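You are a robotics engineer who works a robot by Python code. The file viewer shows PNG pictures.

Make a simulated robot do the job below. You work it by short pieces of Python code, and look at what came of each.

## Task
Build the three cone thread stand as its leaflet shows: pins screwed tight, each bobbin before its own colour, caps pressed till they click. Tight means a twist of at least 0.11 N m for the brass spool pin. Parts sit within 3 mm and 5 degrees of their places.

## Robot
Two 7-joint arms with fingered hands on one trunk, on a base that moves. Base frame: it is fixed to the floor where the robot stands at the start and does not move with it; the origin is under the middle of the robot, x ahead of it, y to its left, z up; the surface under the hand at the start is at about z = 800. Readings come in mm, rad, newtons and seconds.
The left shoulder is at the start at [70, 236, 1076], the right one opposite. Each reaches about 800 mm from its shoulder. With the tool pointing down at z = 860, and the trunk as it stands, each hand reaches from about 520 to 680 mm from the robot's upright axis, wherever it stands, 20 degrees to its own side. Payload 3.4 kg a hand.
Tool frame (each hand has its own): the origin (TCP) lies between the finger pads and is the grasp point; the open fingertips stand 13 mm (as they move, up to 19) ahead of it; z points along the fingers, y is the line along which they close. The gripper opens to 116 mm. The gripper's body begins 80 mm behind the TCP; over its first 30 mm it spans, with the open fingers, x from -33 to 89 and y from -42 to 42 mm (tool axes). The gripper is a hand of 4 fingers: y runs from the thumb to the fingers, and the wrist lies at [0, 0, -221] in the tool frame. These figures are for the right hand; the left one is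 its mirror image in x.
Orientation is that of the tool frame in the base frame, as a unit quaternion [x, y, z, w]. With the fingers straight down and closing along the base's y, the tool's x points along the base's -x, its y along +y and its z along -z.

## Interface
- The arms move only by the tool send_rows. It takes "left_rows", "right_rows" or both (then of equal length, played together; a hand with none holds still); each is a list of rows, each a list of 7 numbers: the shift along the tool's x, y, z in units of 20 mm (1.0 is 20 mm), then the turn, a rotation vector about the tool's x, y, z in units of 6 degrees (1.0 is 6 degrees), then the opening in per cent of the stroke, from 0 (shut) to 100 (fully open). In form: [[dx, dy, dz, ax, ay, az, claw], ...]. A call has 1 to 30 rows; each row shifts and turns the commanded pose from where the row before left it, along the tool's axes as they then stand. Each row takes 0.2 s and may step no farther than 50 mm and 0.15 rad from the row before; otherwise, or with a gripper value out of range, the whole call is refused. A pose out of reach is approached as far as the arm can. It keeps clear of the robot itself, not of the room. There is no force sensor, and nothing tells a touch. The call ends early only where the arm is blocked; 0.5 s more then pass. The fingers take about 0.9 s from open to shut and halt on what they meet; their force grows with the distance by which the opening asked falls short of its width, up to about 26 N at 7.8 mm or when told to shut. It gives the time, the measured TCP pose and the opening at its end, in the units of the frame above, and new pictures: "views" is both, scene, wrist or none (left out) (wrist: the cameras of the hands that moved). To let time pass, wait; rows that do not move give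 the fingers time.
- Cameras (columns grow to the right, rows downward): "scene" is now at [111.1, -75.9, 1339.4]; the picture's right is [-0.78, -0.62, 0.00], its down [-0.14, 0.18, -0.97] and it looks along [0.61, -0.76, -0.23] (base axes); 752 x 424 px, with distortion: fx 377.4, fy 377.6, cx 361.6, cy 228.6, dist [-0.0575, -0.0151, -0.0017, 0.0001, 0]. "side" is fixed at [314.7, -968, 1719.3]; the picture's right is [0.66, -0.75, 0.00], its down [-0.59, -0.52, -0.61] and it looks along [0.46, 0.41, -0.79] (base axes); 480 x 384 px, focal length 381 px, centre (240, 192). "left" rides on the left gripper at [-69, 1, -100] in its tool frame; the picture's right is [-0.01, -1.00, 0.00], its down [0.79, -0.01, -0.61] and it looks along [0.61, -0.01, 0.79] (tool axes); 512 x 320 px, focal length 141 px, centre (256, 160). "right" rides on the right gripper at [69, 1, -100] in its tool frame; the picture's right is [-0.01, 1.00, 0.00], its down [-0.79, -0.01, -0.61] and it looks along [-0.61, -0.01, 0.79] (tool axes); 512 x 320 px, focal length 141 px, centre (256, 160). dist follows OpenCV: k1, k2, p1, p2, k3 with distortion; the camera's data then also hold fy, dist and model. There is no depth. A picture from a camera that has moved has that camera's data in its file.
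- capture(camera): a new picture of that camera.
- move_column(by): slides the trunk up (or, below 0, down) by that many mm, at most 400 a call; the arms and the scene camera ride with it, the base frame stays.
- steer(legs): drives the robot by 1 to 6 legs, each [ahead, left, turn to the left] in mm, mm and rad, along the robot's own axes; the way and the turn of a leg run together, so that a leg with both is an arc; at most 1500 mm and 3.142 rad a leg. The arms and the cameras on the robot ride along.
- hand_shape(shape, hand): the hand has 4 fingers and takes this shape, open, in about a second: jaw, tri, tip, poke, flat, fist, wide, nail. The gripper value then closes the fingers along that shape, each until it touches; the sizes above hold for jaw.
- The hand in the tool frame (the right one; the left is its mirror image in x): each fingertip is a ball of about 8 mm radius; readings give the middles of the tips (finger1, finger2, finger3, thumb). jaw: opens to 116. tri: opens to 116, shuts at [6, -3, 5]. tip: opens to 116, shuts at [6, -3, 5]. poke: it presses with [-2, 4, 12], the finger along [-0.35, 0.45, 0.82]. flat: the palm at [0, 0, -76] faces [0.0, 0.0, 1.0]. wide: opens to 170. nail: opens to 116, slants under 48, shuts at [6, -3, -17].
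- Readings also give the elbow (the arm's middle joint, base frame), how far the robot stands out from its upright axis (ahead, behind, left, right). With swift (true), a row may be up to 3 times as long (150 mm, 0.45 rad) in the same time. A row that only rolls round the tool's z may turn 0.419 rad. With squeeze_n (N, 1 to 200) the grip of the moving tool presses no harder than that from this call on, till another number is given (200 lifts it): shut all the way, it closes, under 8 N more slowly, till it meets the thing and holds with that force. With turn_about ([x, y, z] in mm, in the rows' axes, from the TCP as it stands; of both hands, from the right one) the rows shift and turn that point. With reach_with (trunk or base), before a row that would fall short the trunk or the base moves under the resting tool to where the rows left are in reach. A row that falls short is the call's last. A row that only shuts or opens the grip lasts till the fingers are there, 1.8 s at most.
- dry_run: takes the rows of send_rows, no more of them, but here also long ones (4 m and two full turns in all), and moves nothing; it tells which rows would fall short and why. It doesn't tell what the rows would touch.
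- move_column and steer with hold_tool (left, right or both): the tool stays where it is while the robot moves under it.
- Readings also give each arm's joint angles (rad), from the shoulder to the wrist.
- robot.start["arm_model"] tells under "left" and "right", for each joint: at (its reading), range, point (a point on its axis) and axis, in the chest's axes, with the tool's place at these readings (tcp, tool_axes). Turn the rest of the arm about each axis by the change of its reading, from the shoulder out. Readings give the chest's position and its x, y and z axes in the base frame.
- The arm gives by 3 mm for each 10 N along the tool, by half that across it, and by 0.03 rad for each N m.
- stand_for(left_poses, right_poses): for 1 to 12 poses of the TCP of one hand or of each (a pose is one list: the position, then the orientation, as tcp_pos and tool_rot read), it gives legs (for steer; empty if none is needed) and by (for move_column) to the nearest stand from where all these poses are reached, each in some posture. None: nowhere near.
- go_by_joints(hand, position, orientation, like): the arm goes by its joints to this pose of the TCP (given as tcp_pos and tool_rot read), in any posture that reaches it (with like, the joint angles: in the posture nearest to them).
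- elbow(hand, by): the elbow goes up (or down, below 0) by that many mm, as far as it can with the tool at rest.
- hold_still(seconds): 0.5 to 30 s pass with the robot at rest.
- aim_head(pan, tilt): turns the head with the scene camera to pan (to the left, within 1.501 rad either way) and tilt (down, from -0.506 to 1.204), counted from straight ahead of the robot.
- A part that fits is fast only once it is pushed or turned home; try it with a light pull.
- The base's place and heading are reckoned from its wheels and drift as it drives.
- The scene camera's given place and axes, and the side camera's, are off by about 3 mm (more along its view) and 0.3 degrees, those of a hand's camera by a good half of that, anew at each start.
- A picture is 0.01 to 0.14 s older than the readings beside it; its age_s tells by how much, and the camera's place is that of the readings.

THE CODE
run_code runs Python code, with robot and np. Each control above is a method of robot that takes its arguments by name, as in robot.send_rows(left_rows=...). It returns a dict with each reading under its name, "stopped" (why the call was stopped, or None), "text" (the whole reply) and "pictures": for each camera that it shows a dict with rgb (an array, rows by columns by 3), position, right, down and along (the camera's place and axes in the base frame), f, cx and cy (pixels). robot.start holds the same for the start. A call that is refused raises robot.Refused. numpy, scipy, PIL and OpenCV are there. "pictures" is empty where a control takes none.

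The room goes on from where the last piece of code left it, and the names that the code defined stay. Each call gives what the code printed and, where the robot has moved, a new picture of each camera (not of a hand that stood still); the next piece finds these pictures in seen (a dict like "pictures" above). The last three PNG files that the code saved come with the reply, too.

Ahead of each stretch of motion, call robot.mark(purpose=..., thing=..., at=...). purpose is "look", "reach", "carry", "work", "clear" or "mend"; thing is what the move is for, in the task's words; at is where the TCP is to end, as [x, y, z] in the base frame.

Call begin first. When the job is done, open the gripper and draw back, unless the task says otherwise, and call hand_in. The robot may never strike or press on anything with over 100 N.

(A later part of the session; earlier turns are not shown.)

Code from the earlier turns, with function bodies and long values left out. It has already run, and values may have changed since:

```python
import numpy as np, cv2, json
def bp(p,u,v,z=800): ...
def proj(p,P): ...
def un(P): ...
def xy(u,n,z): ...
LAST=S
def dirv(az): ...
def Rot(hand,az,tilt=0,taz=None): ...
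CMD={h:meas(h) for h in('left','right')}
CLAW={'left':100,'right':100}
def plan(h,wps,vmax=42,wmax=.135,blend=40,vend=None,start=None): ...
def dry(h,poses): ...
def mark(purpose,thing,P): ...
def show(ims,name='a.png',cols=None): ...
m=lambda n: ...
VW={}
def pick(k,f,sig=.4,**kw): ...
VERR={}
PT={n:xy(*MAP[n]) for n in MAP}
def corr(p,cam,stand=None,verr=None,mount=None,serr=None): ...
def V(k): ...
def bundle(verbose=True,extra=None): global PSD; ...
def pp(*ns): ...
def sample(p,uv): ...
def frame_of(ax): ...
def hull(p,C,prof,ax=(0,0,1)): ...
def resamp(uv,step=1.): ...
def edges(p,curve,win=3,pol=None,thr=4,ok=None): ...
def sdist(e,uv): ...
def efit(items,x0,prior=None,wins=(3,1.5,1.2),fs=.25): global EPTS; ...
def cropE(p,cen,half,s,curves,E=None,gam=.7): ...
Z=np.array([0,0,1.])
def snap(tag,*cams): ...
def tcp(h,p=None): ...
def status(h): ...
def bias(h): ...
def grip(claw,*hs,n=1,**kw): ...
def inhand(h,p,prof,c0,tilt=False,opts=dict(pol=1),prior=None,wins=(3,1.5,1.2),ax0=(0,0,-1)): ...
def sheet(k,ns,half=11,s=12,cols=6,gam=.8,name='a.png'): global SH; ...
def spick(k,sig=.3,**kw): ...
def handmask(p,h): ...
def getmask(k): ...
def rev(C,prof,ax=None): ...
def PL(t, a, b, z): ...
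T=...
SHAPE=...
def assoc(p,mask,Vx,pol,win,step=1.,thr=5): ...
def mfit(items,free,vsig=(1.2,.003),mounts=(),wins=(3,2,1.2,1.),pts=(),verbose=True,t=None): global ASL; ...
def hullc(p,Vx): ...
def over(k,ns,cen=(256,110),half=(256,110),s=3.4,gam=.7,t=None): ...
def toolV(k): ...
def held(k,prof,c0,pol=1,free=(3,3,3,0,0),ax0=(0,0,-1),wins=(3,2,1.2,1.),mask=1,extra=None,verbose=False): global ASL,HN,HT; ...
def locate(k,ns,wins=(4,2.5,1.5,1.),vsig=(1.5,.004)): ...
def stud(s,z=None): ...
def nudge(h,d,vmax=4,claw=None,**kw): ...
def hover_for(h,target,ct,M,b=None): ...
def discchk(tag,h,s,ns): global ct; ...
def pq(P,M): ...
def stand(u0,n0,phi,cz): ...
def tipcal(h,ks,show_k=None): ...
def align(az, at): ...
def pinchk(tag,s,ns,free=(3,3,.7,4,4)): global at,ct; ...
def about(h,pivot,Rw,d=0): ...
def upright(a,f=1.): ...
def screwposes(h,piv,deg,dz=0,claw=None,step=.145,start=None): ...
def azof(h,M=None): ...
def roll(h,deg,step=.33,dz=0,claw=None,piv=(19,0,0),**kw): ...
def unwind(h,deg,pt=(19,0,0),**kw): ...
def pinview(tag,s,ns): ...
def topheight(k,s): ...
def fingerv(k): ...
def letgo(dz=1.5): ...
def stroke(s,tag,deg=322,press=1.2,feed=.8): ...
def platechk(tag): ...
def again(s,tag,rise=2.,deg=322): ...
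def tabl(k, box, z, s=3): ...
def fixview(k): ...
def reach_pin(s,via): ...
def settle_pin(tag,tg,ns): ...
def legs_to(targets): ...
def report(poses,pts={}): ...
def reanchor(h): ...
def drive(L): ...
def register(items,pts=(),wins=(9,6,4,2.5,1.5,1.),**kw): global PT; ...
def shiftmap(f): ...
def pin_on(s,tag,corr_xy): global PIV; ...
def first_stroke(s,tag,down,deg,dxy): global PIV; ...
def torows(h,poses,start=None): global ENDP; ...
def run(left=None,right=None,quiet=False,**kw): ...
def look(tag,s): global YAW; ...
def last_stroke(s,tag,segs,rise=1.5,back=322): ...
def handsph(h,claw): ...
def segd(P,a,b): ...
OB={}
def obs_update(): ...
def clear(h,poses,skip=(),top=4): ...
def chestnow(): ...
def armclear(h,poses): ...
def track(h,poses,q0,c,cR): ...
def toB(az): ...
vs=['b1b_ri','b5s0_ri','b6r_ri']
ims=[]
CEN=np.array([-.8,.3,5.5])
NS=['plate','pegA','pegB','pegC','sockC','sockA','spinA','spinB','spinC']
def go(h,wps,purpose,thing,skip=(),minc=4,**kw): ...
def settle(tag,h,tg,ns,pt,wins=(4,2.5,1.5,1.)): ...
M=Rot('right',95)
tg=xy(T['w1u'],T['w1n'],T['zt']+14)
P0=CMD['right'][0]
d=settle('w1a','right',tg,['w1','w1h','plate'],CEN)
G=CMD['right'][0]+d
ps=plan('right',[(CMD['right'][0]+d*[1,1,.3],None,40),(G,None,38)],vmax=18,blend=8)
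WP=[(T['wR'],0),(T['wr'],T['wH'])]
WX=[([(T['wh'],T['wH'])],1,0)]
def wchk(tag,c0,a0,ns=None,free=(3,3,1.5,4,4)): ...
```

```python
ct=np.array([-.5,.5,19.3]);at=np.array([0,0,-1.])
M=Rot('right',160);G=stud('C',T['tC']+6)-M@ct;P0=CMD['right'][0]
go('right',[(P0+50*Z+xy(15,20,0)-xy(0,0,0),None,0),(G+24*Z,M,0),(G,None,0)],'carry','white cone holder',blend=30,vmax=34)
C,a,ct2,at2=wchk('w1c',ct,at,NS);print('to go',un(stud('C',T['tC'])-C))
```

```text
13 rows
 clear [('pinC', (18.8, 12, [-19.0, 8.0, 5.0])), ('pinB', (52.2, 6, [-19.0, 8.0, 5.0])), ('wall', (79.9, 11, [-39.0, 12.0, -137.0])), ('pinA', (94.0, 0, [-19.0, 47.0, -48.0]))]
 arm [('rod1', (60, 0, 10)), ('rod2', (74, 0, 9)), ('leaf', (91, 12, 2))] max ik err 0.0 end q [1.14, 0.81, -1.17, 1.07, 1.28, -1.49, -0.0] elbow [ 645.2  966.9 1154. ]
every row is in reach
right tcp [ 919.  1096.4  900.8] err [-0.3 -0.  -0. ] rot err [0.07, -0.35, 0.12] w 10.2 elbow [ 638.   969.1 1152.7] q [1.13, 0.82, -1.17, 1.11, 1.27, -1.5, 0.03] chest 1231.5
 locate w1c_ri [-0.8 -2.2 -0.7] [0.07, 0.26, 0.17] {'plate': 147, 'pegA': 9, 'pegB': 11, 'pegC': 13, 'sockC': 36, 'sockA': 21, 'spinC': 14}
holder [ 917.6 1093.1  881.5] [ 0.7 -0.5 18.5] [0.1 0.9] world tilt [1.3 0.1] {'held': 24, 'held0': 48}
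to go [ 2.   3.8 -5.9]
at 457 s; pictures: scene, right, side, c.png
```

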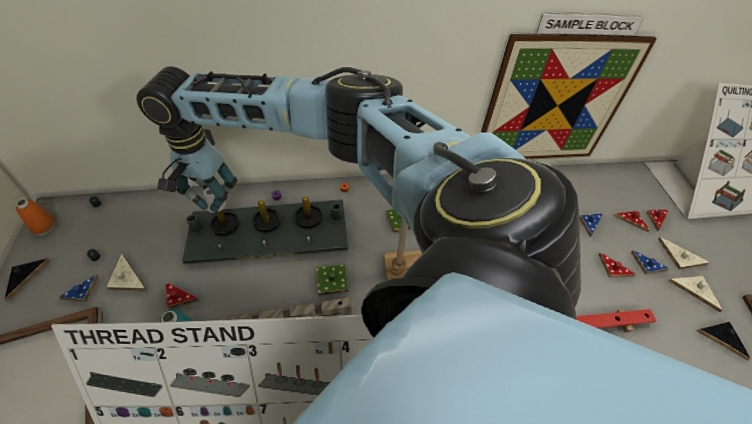

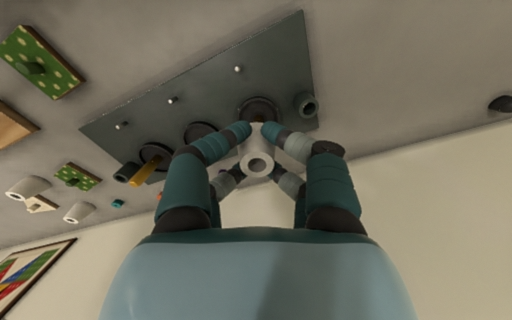

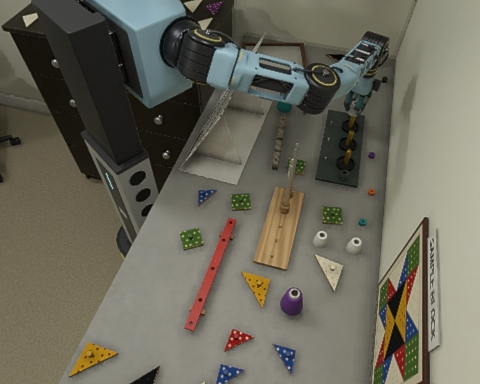

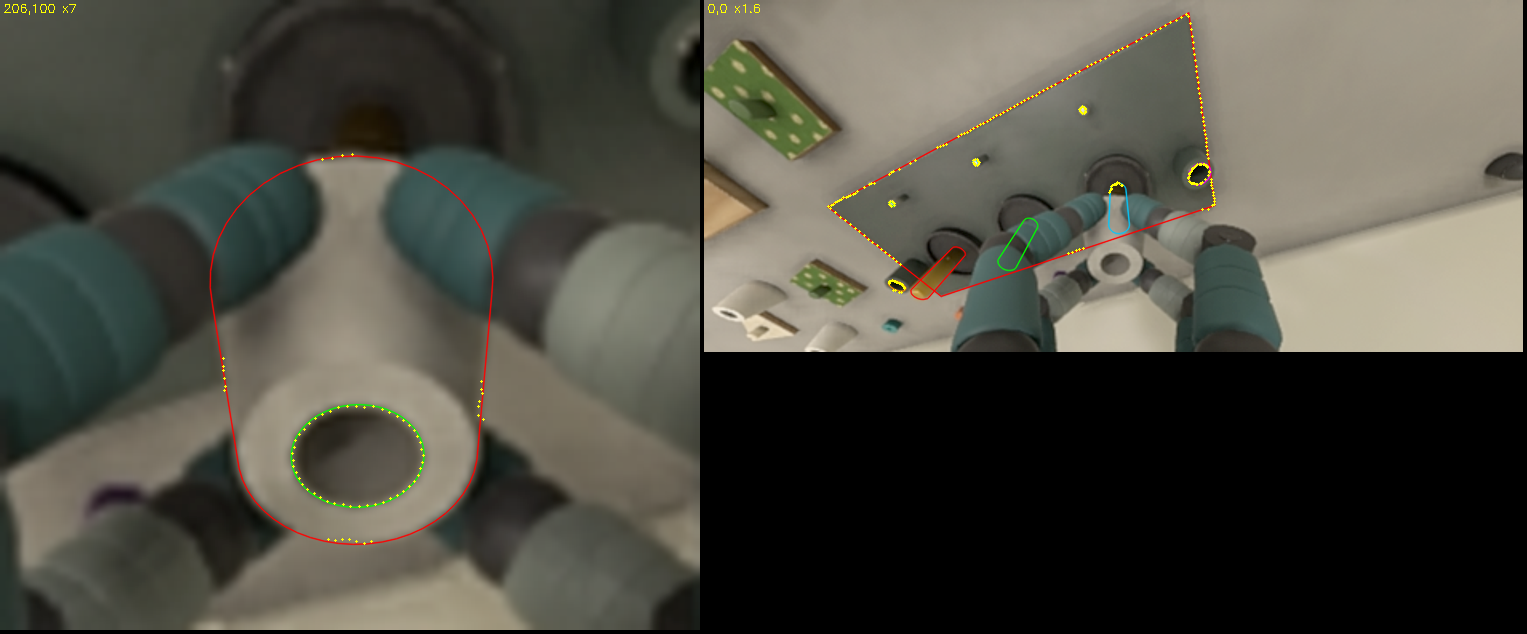

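```python
def vec(u,n,z=0): return dirv(90)*u+dirv(0)*n+Z*z
P0=CMD['right'][0];dd=vec(1.9,3.4);mark('carry','white cone holder',P0+dd-64*Z)
run(right=plan('right',[(P0+dd-2*Z,None,0),(P0+dd-13*Z,None,0)],vmax=4,blend=1))
C,a,ct2,at2=wchk('w1d',ct2,at2,NS);print('to go',un(stud('C',15.4)-C),'toolz',toolV('w1d_ri')[0][2],CMD['right'][0][2])
```

```text
right tcp [ 919.1 1099.1  887.7] err [-2.  -0.7 -0.1] rot err [0.1, -0.26, 0.05] w 10.2 elbow [ 643.5  969.4 1147.7] q [1.12, 0.8, -1.18, 1.06, 1.26, -1.47, 0.0] chest 1231.5
 locate w1d_ri [ 0.8 -1.3 -0.3] [0.12, 0.16, 0.11] {'plate': 159, 'pegA': 10, 'pegB': 11, 'pegC': 14, 'sockC': 39, 'sockA': 26, 'spinA': 25, 'spinC': 8}
holder [ 919.8 1096.6  869. ] [ 0.9 -0.3 18.3] [0.  0.7] world tilt [1.  0.2] {'held': 27, 'held0': 48}
to go [ -0.2   0.4 -52.2] toolz 887.2992775668023 887.851709182094
at 459 s; pictures: scene, right, side, c.png
```

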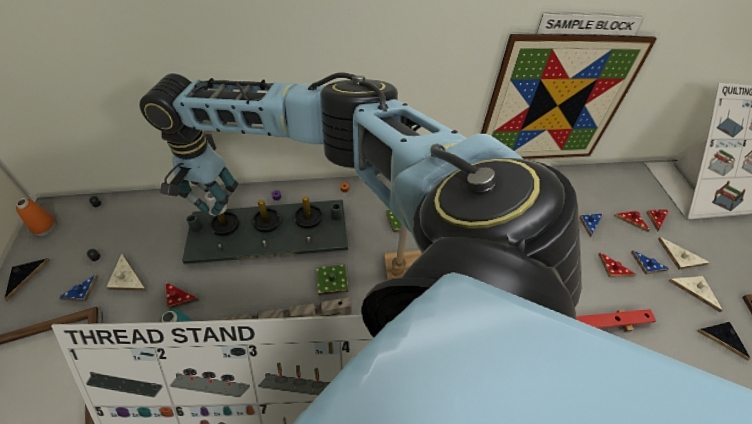

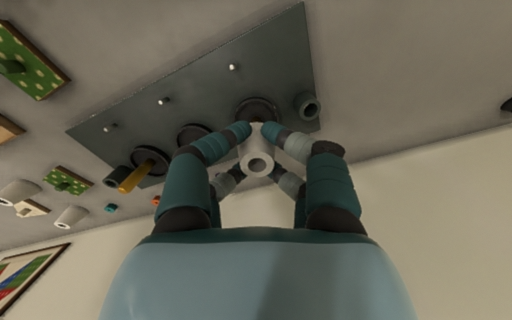

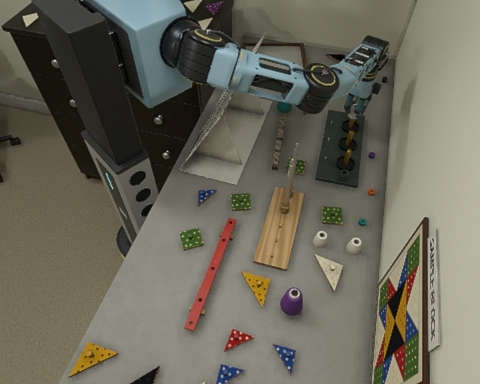

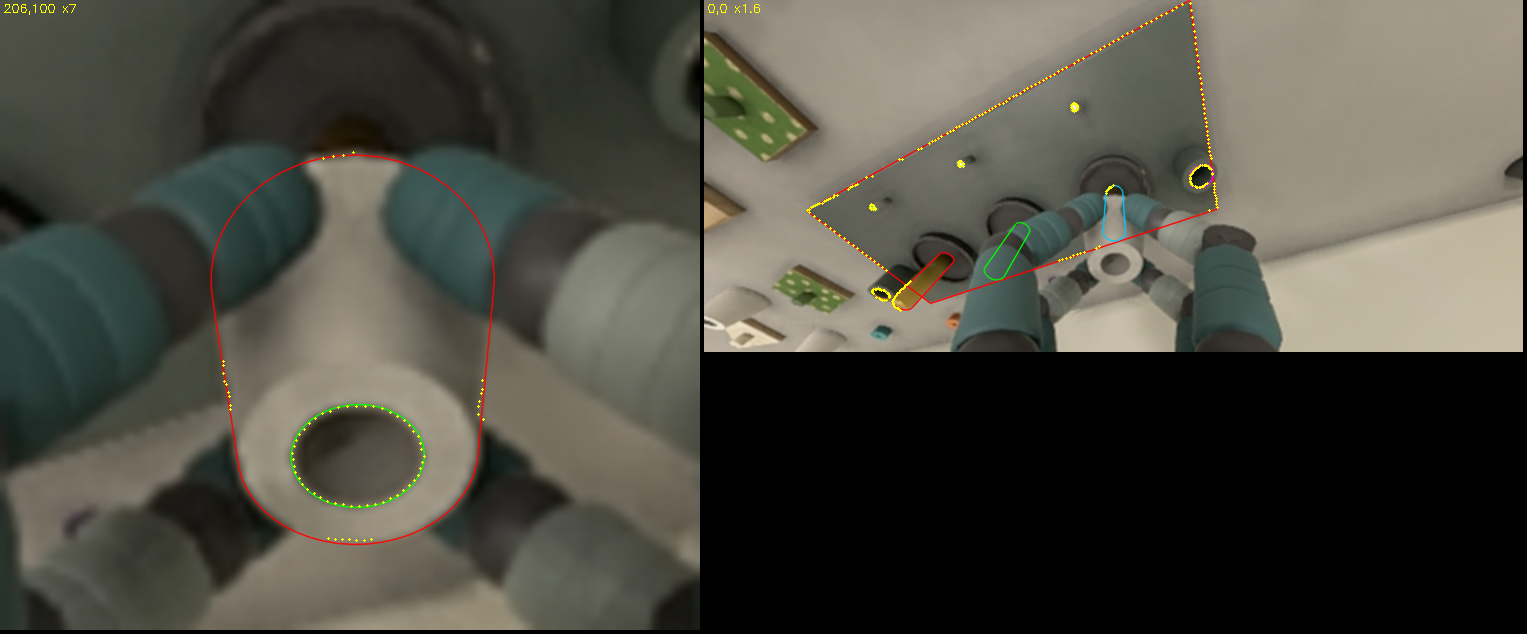

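```python
P0=CMD['right'][0]
run(right=plan('right',[(P0-52.5*Z,None,0)],vmax=10))
C,a,ct2,at2=wchk('w1e',ct2,at2,NS[:-1]);print('to go',un(stud('C',15.4)-C),'toolz',toolV('w1e_ri')[0][2],CMD['right'][0][2])
```

```text
right tcp [ 920.2 1099.4  837.5] err [-1.  -0.4  2.1] rot err [-0.2, -0.41, 0.09] w 10.0 elbow [ 654.6  958.9 1133.5] q [1.08, 0.73, -1.24, 0.92, 1.28, -1.35, -0.04] chest 1228.6
 locate w1e_ri [-0.2 -0.9  0.2] [0.32, 0.33, 0.12] {'plate': 175, 'pegA': 12, 'pegB': 15, 'pegC': 20, 'sockC': 22, 'sockA': 26, 'spinA': 96}
holder [ 920.  1096.5  820.5] [ 1.4 -0.3 16.8] [1.1 0.2] world tilt [ 0.7 -1. ] {'held': 19, 'held0': 31}
to go [-0.4  0.5 -3.7] toolz 837.2966496454733 835.4517102324862
at 461 s; pictures: scene, right, side, c.png
```

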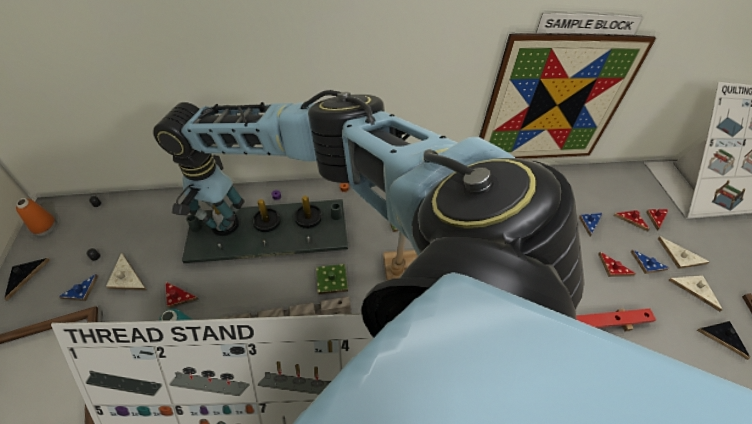

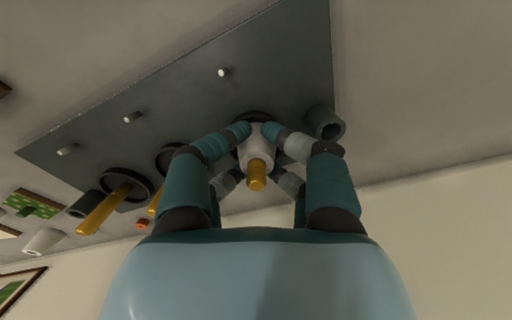

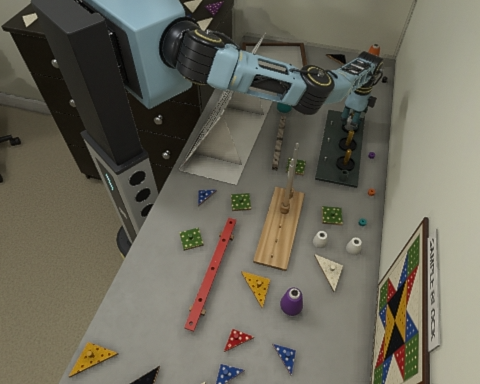

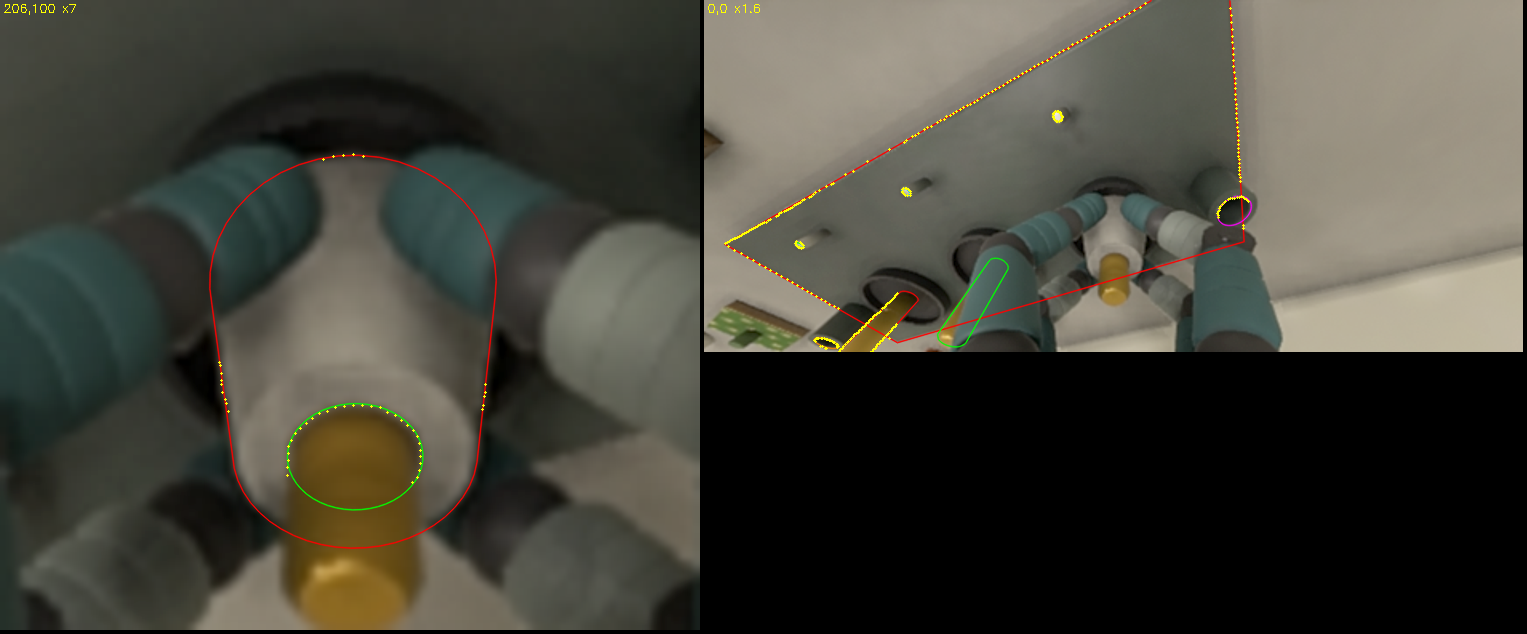

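```python
mfit({k:NS[:7]+['w2','w2h','w3','w3h'] for k in ['w1c_ri','w1d_ri','b5s0_ri']},dict(w2u=3,w2n=3,w3u=2,w3n=2),vsig=(1.5,.004),wins=(3,2,1.5,1))
P0,M0=CMD['right'];mark('clear','white cone holder',P0+65*Z)
run(right=[(P0,M0,20),(P0+1*Z,M0,28)],quiet=True)
OB['pinC']=(stud('C',20),stud('C',68),6.5);OB['wC']=(stud('C',25),stud('C',40),15)
M=Rot('right',175);tg=xy(T['w2u'],T['w2n'],T['zt']+14);G=tg-M@CEN
go('right',[(P0+80*Z,None,30),(xy(560,1085,915),M,38),(G+80*Z,M,40),(G+42*Z,None,40)],'reach','white cone holder',blend=30,vmax=40,skip=['wC'])
d=settle('w2a','right',tg,['w2','w2h'],CEN);show([over('w2a_ri',['w2','w2h','w3','w3h','plate'],s=2)],'c.png')
```

```text
med 0.172 n 1300 w2u=450.98±0.52 w2n=1071.07±0.15 w3u=454.91±0.59 w3n=1161.56±0.21
  verr w1c_ri [-1.6 -2.2 -0.1] [0.15, 0.09, 0.18]
  verr w1d_ri [ 0.6 -1.3 -0.2] [0.13, 0.12, 0.09]
  verr b5s0_ri [-0.2 -1.2  2. ] [-0.06, -0.01, 0.3]
17 rows
 clear [('pinC', (13.2, 0, [19.0, -24.0, 5.0])), ('pinB', (25.5, 0, [-19.0, -47.0, -39.0])), ('rod2', (26.6, 13, [72.0, 8.0, -95.0])), ('pinA', (29.0, 7, [-19.0, 28.0, 5.0]))]
 arm [('rod1', (79, 0, 7)), ('rod2', (82, 16, 15)), ('leaf', (83, 0, 3))] max ik err 0.0 end q [0.97, 2.12, -1.79, 1.8, 1.78, -0.79, -0.92] elbow [ 357.5  868.3 1292.6]
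every row is in reach
right tcp [ 451.  1070.   861.1] err [ 0.2 -0.2 -1.8] rot err [-0.35, -0.07, -0.11] w 44.3 elbow [ 360.2  871.1 1298.9] q [0.91, 2.13, -1.77, 1.81, 1.8, -0.76, -0.93] chest 1228.6
target from grasp point (tool) [-2.5 -0.4 43.4] verr [ 0.1 -2.   3.3] {'w2': 104, 'w2h': 45}
at 467 s; pictures: scene, right, side, c.png
```

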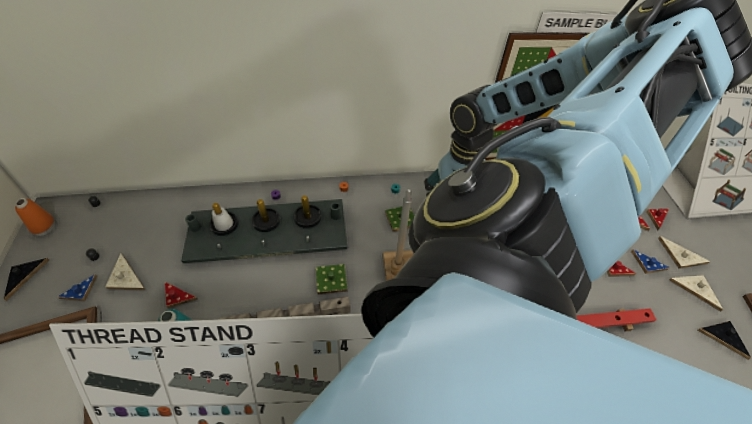

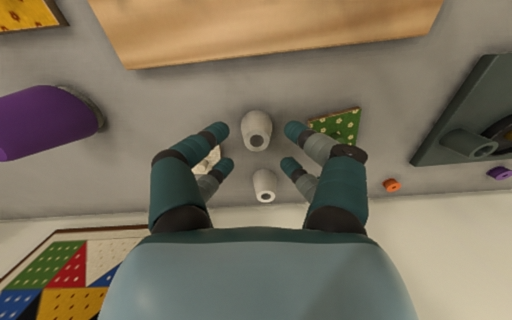

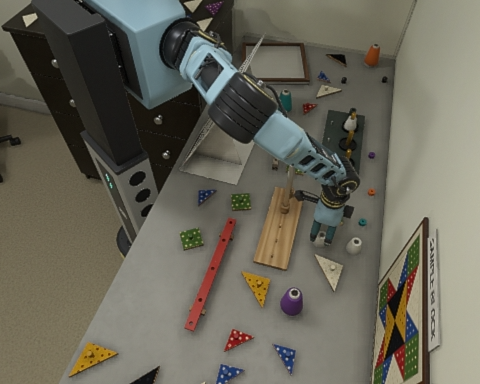

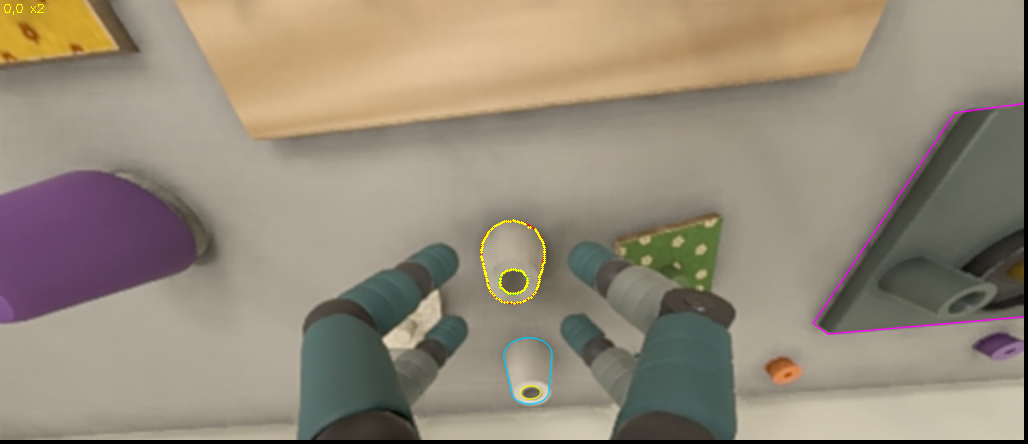

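```python
k='w2a_ri';mfit({k:['w2','w2h','w3','w3h','plate','sockA']},dict(w2u=1.5,w2n=1.5,w3u=1.5,w3n=1.5),vsig=(1.5,.003),wins=(3,2,1.2,1));P,M=toolV(k);p=V(k)
tg=xy(T['w2u'],T['w2n'],T['zt']+14);d=tg-(P+M@CEN);print(M.T@d)
near=[un(bp(p,u_,v_,807)) for u_,v_ in [(220,145),(221,160),(308,121),(360,107)]];print(near)
def take(h,d,claw,thing,lift=40,sq=14,vmax=18):
    G=CMD[h][0]+d;mark('reach',thing,G)
    ps=plan(h,[(CMD[h][0]+d*[1,1,.3],None,CLAW[h]),(G,None,claw)],vmax=vmax,blend=8)
    run(**{h:ps+[(G,ps[-1][1],0)]*2},squeeze_n=sq);print(LAST[h+'_fingertips'])
    mark('carry',thing,G+lift*Z);run(**{h:plan(h,[(G+lift*Z,None,0)],vmax=16)});print(LAST[h+'_fingertips'])
if near[1][0]<410 and near[2][0]>495:
    take('right',d,34,'white cone holder')
    C,a,ct,at=wchk('w2b',np.array([.5,0,18.5]),(0,0,-1))
```

```text
med 0.145 n 396 w2u=449.20±0.37 w2n=1070.98±0.45 w3u=454.03±0.37 w3n=1161.77±0.53
  verr w2a_ri [-1.4 -1.6  2.4] [0.04, 0.17, -0.05]
[-2.  -0.3 42.5]
[array([ 399.5, 1089.7,  807. ]), array([ 394.7, 1114. ,  807. ]), array([ 509.9, 1067.6,  807. ]), array([ 565. , 1056.8,  807. ])]
right tcp [ 450.2 1072.3  818.7] err [-0.2  0.2 -1.6] rot err [-0.18, -0.2, -0.01] w 13.7 elbow [ 371.3  894.  1278.2] q [0.92, 2.01, -1.87, 1.72, 1.81, -0.65, -0.93] chest 1228.6
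[[19.2, 15.7, 3.3], [-19.3, 17.0, 3.7], [-19.5, -11.5, 4.6], [18.0, -13.2, 3.9]]
right tcp [ 449.4 1071.5  859.2] err [-1.  -0.7 -1.1] rot err [-0.33, -0.16, -0.01] w 13.1 elbow [ 361.4  873.  1296.1] q [0.9, 2.12, -1.77, 1.8, 1.81, -0.75, -0.94] chest 1228.6
[[17.9, 12.6, 2.4], [-18.9, 14.9, 3.2], [-19.0, -7.6, 3.4], [19.0, -10.4, 3.1]]
holder [ 452.3 1072.   841.1] [-0.3  2.8 18.1] [ 0.1 -0.4] world tilt [-0.7 -0.3] {'held': 28, 'held0': 48}
at 472 s; pictures: scene, right, side, c.png
```

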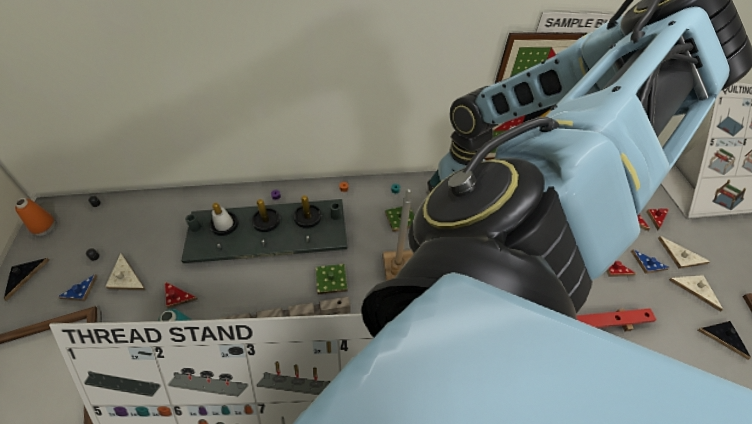

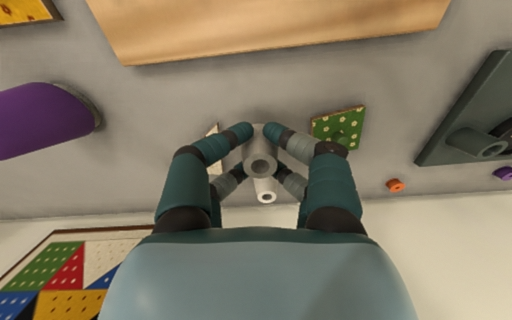

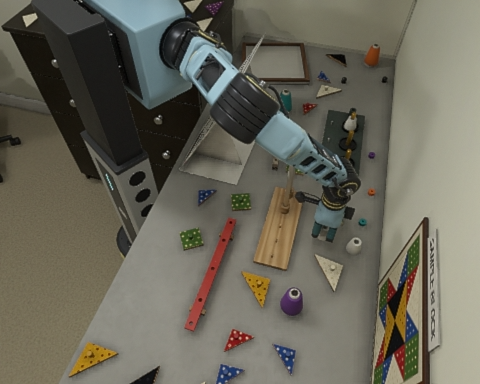

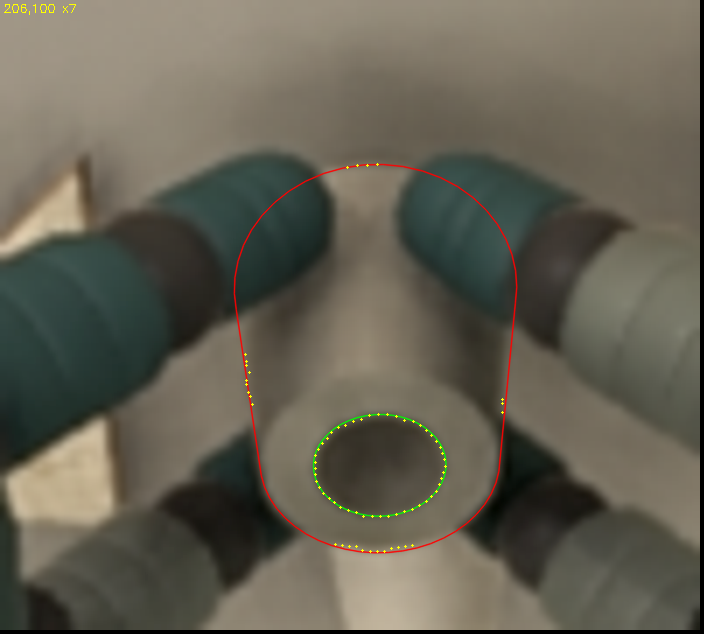

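```python
M=Rot('right',175);G=stud('B',T['tB']+6)-M@ct+vec(.8,1.8);P0=CMD['right'][0]
go('right',[(P0+vec(10,15,55),None,0),(G+vec(-70,0,20),M,0),(G+16*Z,M,0),(G,None,0)],'carry','white cone holder',blend=30,vmax=38)
NS=['plate','pegA','pegB','pegC','sockC','sockA','spinA']
C,a,ct,at=wchk('w2c',ct,at,NS);print('to go',un(stud('B',T['tB'])-C),LAST['right_fingertips'])
```

```text
14 rows
 clear [('pinB', (17.0, 13, [19.0, 8.0, 5.0])), ('pinA', (34.2, 9, [-19.0, 8.0, 5.0])), ('rod2', (36.6, 3, [72.0, -8.0, -95.0])), ('rod1', (39.9, 4, [72.0, 8.0, -95.0]))]
 arm [('rod1', (83, 13, 9)), ('rod2', (89, 13, 7)), ('leaf', (95, 13, 2))] max ik err 0.0 end q [1.06, 1.14, -1.21, 1.41, 1.38, -1.43, -0.23] elbow [ 554.1  980.3 1170. ]
every row is in reach
right tcp [ 829.2 1100.6  898.6] err [-0.6  0.4 -1. ] rot err [-0.22, -0.01, 0.05] w 12.4 elbow [ 548.1  978.8 1169.2] q [1.01, 1.15, -1.16, 1.44, 1.37, -1.43, -0.22] chest 1229.7
 locate w2c_ri [-0.1 -2.2  1.4] [-0.05, 0.06, 0.25] {'plate': 192, 'pegA': 13, 'pegB': 12, 'pegC': 14, 'sockC': 41, 'sockA': 34, 'spinA': 40}
holder [ 831.8 1098.6  881.7] [ 0.1  2.5 18.3] [-0.  -1.2] world tilt [-1.3 -0.2] {'held': 30, 'held0': 48}
to go [ 0.   0.5 -6. ] [[17.9, 12.6, 2.4], [-19.7, 13.5, 3.8], [-19.5, -9.7, 2.7], [19.0, -10.4, 3.1]]
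at 476 s; pictures: scene, right, side, c.png
```

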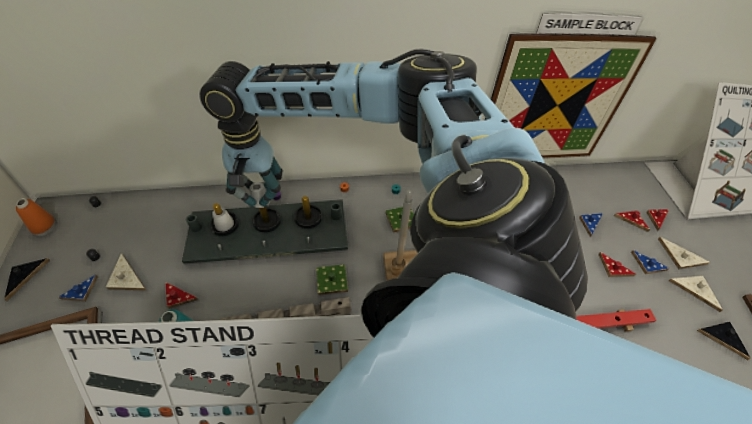

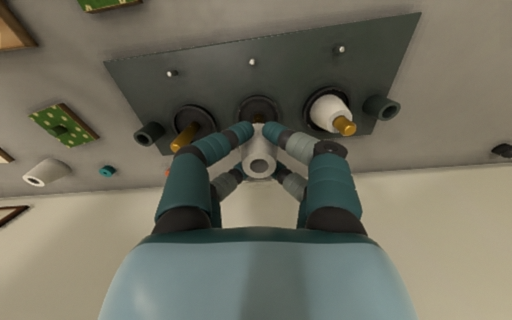

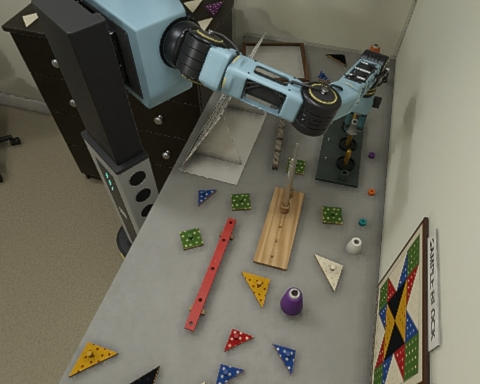

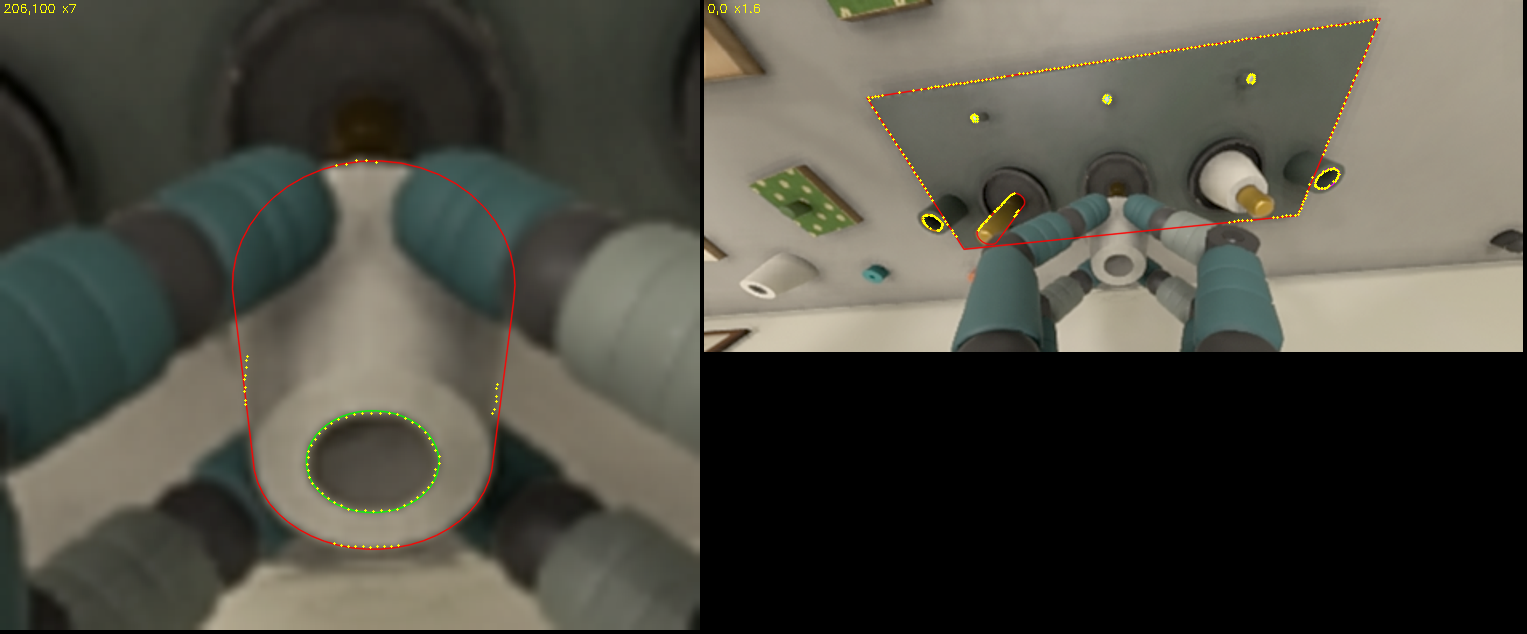

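```python
for i,s in enumerate('ABC'):
    T['hz'+s]=17.;T['hu'+s]=0.;T['hn'+s]=0.
    SHAPE['hold'+s]=(lambda t,i=i,s=s:rev(PL(t,(i-1)*t['sp']+t['hu'+s],t['hn'+s],t['hz'+s]),[(t['wR'],0),(t['wr'],t['wH'])]),-1)
mfit({'w2c_ri':NS+['holdC']},dict(hzC=4,huC=.6,hnC=.6),vsig=(1.5,.004),wins=(2.5,1.5,1))
i1=over('w2c_ri',['holdC','spinC'],(335,110),(45,40),7)
P0=CMD['right'][0];dd=vec(0.1,.4);mark('carry','white cone holder',P0+dd-63*Z)
run(right=plan('right',[(P0+dd-2*Z,None,0),(P0+dd-13*Z,None,0)],vmax=5,blend=1),quiet=True)
C,a,ct2,at2=wchk('w2d',ct,at,NS);togo=un(stud('B',T['hzC'])-C);print('to go',togo)
if C[2]<870.5 and ct2[2]>ct[2]-1.5:
    run(right=plan('right',[(CMD['right'][0]+vec(togo[0]*.5,togo[1]*.5,togo[2]-.3),None,0)],vmax=11))
    C,a,ct2,at2=wchk('w2e',ct2,at2,NS);print('to go',un(stud('B',T['hzC'])-C),'toolz',toolV('w2e_ri')[0][2],CMD['right'][0][2])
show([i1],'b.png')
```

```text
med 0.13 n 442 hzC=17.07±0.55 huC=0.06±0.28 hnC=-0.03±0.21
  verr w2c_ri [-0.1 -2.1  1.4] [-0.03, 0.07, 0.25]
 locate w2d_ri [ 0.1 -1.5 -0.2] [-0.06, 0.05, 0.19] {'plate': 195, 'pegA': 14, 'pegB': 14, 'pegC': 15, 'sockC': 42, 'sockA': 40, 'spinA': 24}
holder [ 831.1 1098.4  868.4] [ 0.   1.7 18.6] [-0.1 -0.2] world tilt [-0.4 -0.1] {'held': 26, 'held0': 48}
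to go [  0.8   0.6 -50. ]
right tcp [ 830.  1100.1  837. ] err [-0.4 -0.8  0.7] rot err [-0.22, -0.24, -0.01] w 12.9 elbow [ 560.8  975.9 1144.4] q [0.92, 1.08, -1.19, 1.33, 1.32, -1.3, -0.25] chest 1229.9
 locate w2e_ri [-0.4 -1.3  1.1] [0.07, 0.12, 0.18] {'plate': 220, 'pegA': 19, 'pegB': 20, 'pegC': 21, 'sockC': 44, 'sockA': 44}
holder [ 831.2 1098.5  820.4] [ 0.3  1.6 17.6] [0.7 0.5] world tilt [ 0.5 -0.8] {'held': 20, 'held0': 26}
to go [ 0.7  0.5 -2. ] toolz 837.9852523620855 836.2605227436331
at 479 s; pictures: scene, right, side, c.png, b.png
```

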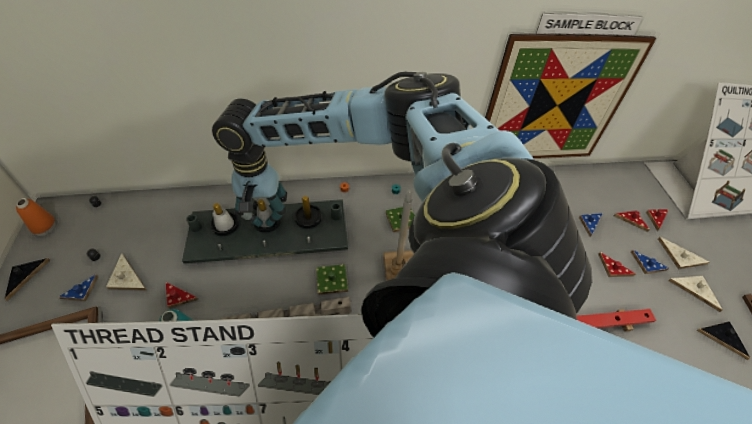

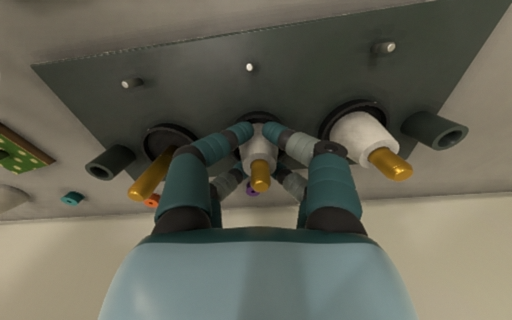

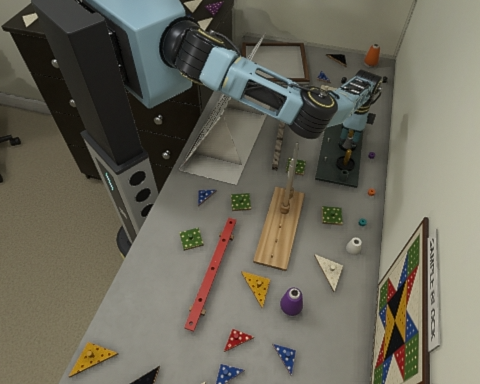

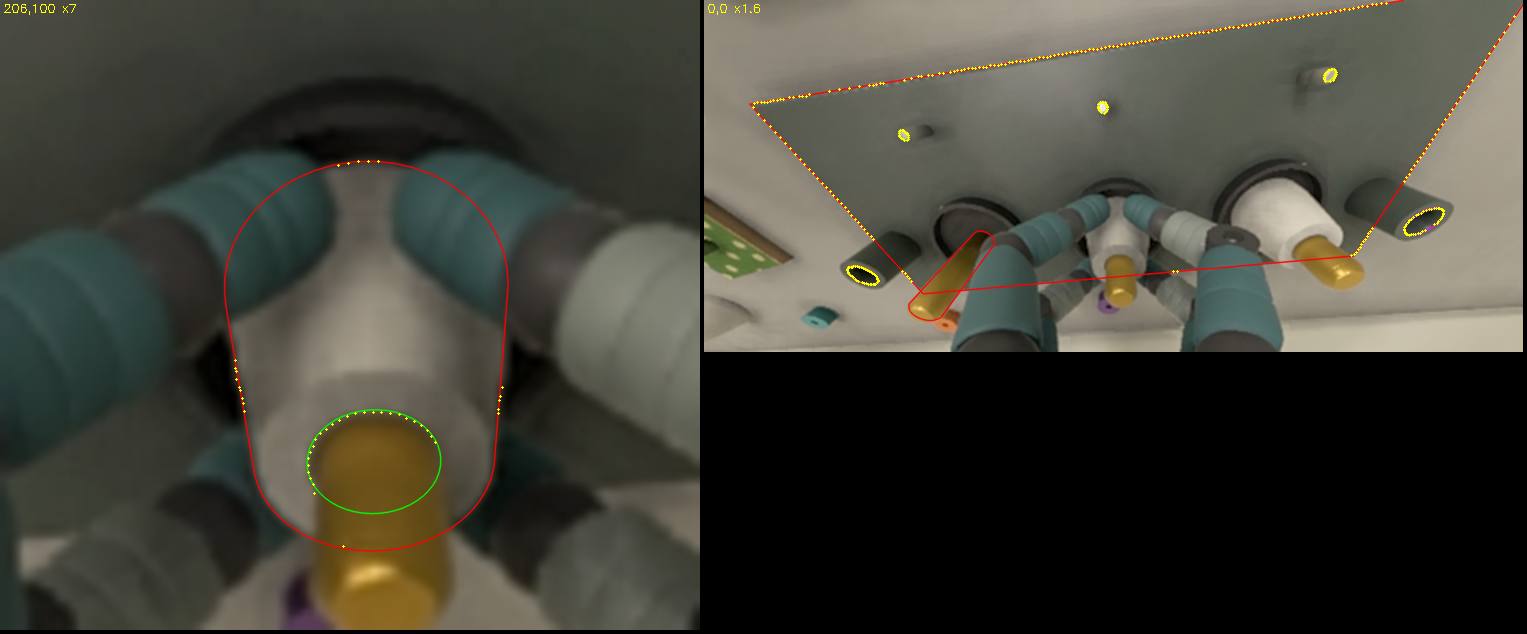

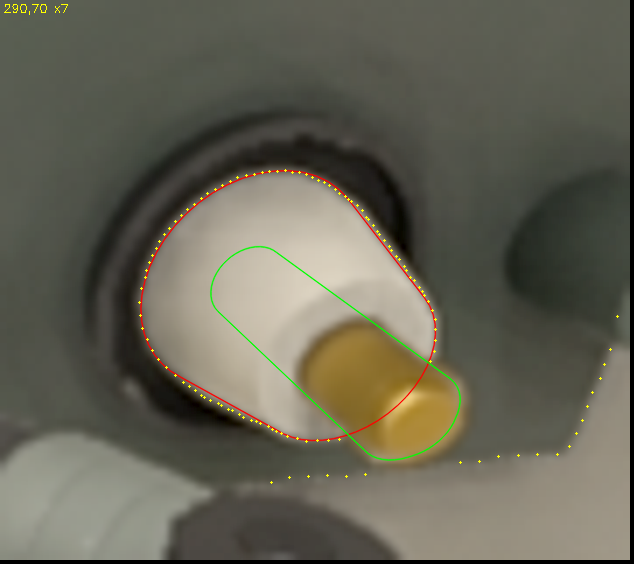

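```python
P0,M0=CMD['right'];mark('clear','white cone holder',P0+65*Z)
run(right=[(P0,M0,20),(P0+1*Z,M0,28)],quiet=True)
M=Rot('right',178,3);tg=xy(T['w3u'],T['w3n'],T['zt']+14);G=tg-M@CEN
go('right',[(P0+80*Z,None,30),(xy(560,1125,915),M,38),(G+vec(0,0,75),M,40),(G+42*Z,None,40)],'reach','white cone holder',blend=30,vmax=40)
snap('w3a','right');k='w3a_ri';mfit({k:['w3','w3h','plate','sockA']},dict(w3u=1.5,w3n=1.5),vsig=(1.5,.003),wins=(4,2.5,1.5,1));P,M=toolV(k);p=V(k)
tg=xy(T['w3u'],T['w3n'],T['zt']+14);d=tg-(P+M@CEN);print(M.T@d,un(d))
show([over('w3a_ri',['w3','w3h','plate'],s=2)],'c.png')
```

```text
15 rows
 clear [('pinB', (14.2, 0, [19.0, 24.0, 5.0])), ('wall', (24.1, 13, [-39.0, 12.0, -137.0])), ('pinA', (27.2, 0, [-19.0, -47.0, -39.0])), ('pinC', (28.7, 0, [19.0, 47.0, -39.0]))]
 arm [('rod1', (61, 0, 9)), ('rod2', (73, 0, 7)), ('leaf', (90, 0, 2))] max ik err 0.0 end q [0.92, 1.9, -1.69, 1.41, 1.94, -0.85, -1.15] elbow [ 390.4  912.6 1265.3]
every row is in reach
right tcp [ 452.3 1160.3  861.9] err [-1.4 -0.4 -0.8] rot err [-0.23, 0.04, 0.09] w 45.9 elbow [ 386.2  910.9 1267. ] q [0.87, 1.92, -1.66, 1.44, 1.96, -0.83, -1.14] chest 1226.3
med 0.149 n 205 w3u=453.86±0.70 w3n=1161.77±0.58
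  verr w3a_ri [-0.6 -1.3  1.7] [0.07, 0.14, 0.02]
[ 0.4  2.1 42.7] [  2.1   1.9 -42.6]
at 485 s; pictures: scene, right, side, c.png
```

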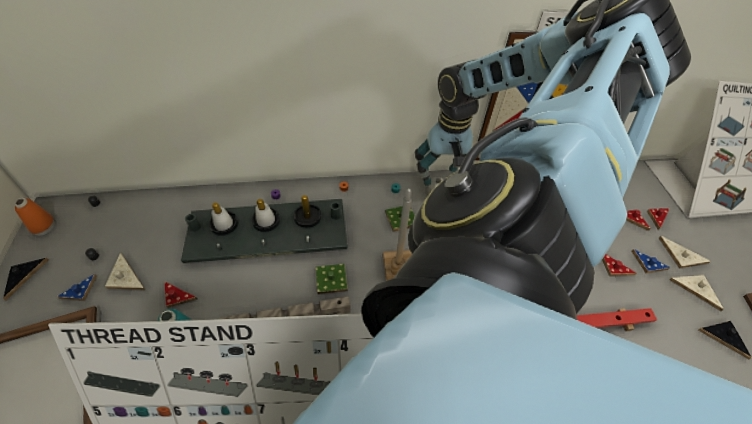

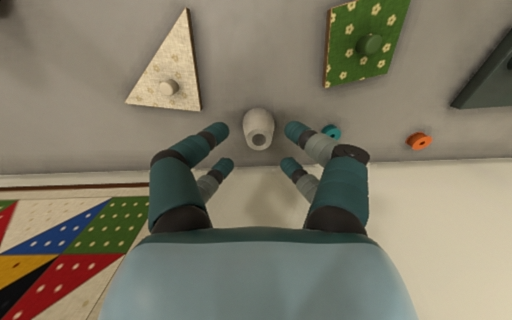

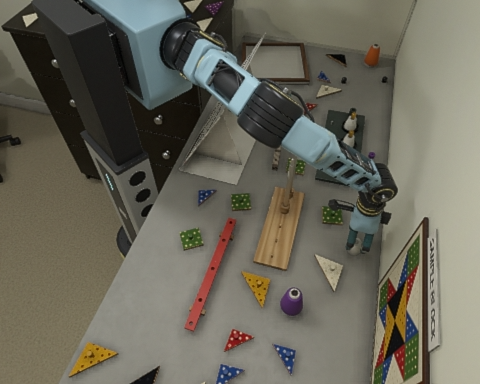

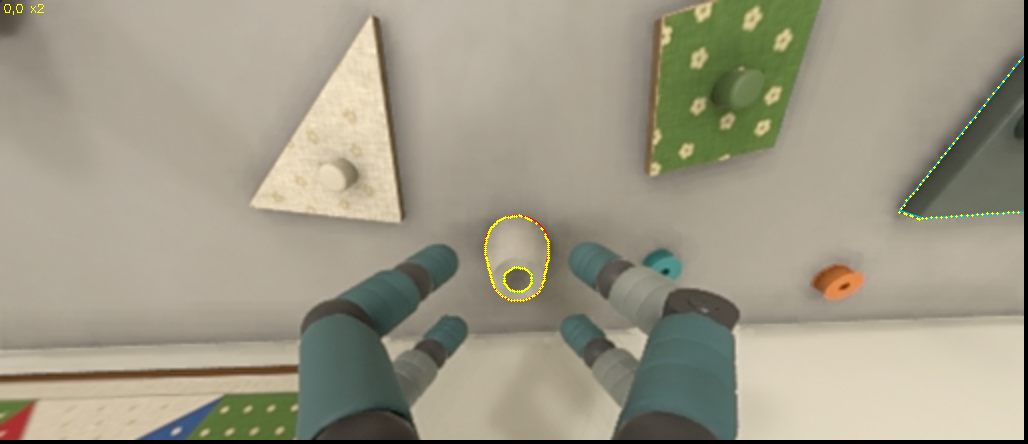

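```python
Mg=toolV('w3a_ri')[1]
take('right',d,34,'white cone holder',lift=30)
at0=Mg.T@Z;C,a,ct,at=wchk('w3b',np.array([0,0,5.5])-13*at0,at0,free=(3,3,1.5,1.5,1.5))
if abs(ct[0])<4 and abs(ct[1])<4 and 15<ct[2]<22:
    M=align(178,at);G=stud('A',T['tA']+6)-M@ct+vec(.8,1.8);P0=CMD['right'][0]
    go('right',[(P0+vec(25,-5,55),None,0),(G+vec(-60,10,20),M,0),(G+16*Z,M,0),(G,None,0)],'carry','white cone holder',blend=30,vmax=38)
    NS=['plate','pegA','pegB','pegC','sockC','sockA']
    C,a,ct,at=wchk('w3c',ct,at,NS,free=(3,3,1.5,2,2));print('to go',un(stud('A',T['tA'])-C),LAST['right_fingertips'])
```

```text
right tcp [ 454.  1162.   819.2] err [-1.8 -0.6 -0.9] rot err [-0.11, -0.06, 0.02] w 11.3 elbow [ 405.1  929.1 1248.9] q [0.86, 1.8, -1.75, 1.35, 2.01, -0.73, -1.18] chest 1226.3
[[18.7, 9.6, 3.9], [-19.2, 13.1, 4.1], [-19.3, -10.5, 2.7], [19.6, -12.3, 4.0]]
right tcp [ 455.2 1163.7  849.6] err [-0.6  1.1 -0.6] rot err [-0.13, -0.06, 0.1] w 10.8 elbow [ 393.   918.2 1261.5] q [0.86, 1.88, -1.67, 1.41, 1.96, -0.8, -1.15] chest 1226.3
[[18.7, 9.6, 3.9], [-18.5, 11.9, 4.1], [-19.3, -10.5, 2.7], [19.4, -12.9, 3.2]]
holder [ 454.7 1164.7  831.4] [-0.1 -0.5 18.3] [-1.3 -0.2] world tilt [-0.3 -1.8] {'held': 30, 'held0': 48}
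12 rows
 clear [('pinA', (16.9, 11, [19.0, -8.0, 5.0])), ('wall', (23.4, 0, [-39.0, 12.0, -137.0])), ('pinB', (62.2, 11, [19.0, 27.0, -22.0])), ('rod1', (76.6, 5, [72.0, -8.0, -112.0]))]
 arm [('rod1', (95, 11, 11)), ('rod2', (101, 11, 10)), ('leaf', (103, 11, 2))] max ik err 0.0 end q [0.92, 1.44, -1.17, 1.65, 1.44, -1.32, -0.31] elbow [ 480.7  969.7 1197.6]
every row is in reach
right tcp [ 744.9 1101.3  898.9] err [-0.7 -1.2 -1. ] rot err [-0.27, -0.07, 0.1] w 9.1 elbow [ 476.5  971.  1205.4] q [0.9, 1.45, -1.18, 1.68, 1.44, -1.3, -0.29] chest 1230.6
 locate w3c_ri [-1.1 -1.1  0.3] [0.07, -0.07, 0.17] {'plate': 210, 'pegA': 13, 'pegB': 14, 'pegC': 14, 'sockC': 37, 'sockA': 18}
holder [ 743.4 1101.1  880.6] [-0.5 -0.8 18.7] [-0.9 -2.2] world tilt [-2.3 -0.5] {'held': 15, 'held0': 48}
to go [ 0.7  0.1 -4.9] [[19.2, 8.4, 2.7], [-18.5, 11.9, 4.1], [-18.7, -11.3, 4.0], [19.6, -10.7, 3.5]]
at 492 s; pictures: scene, right, side, c.png
```

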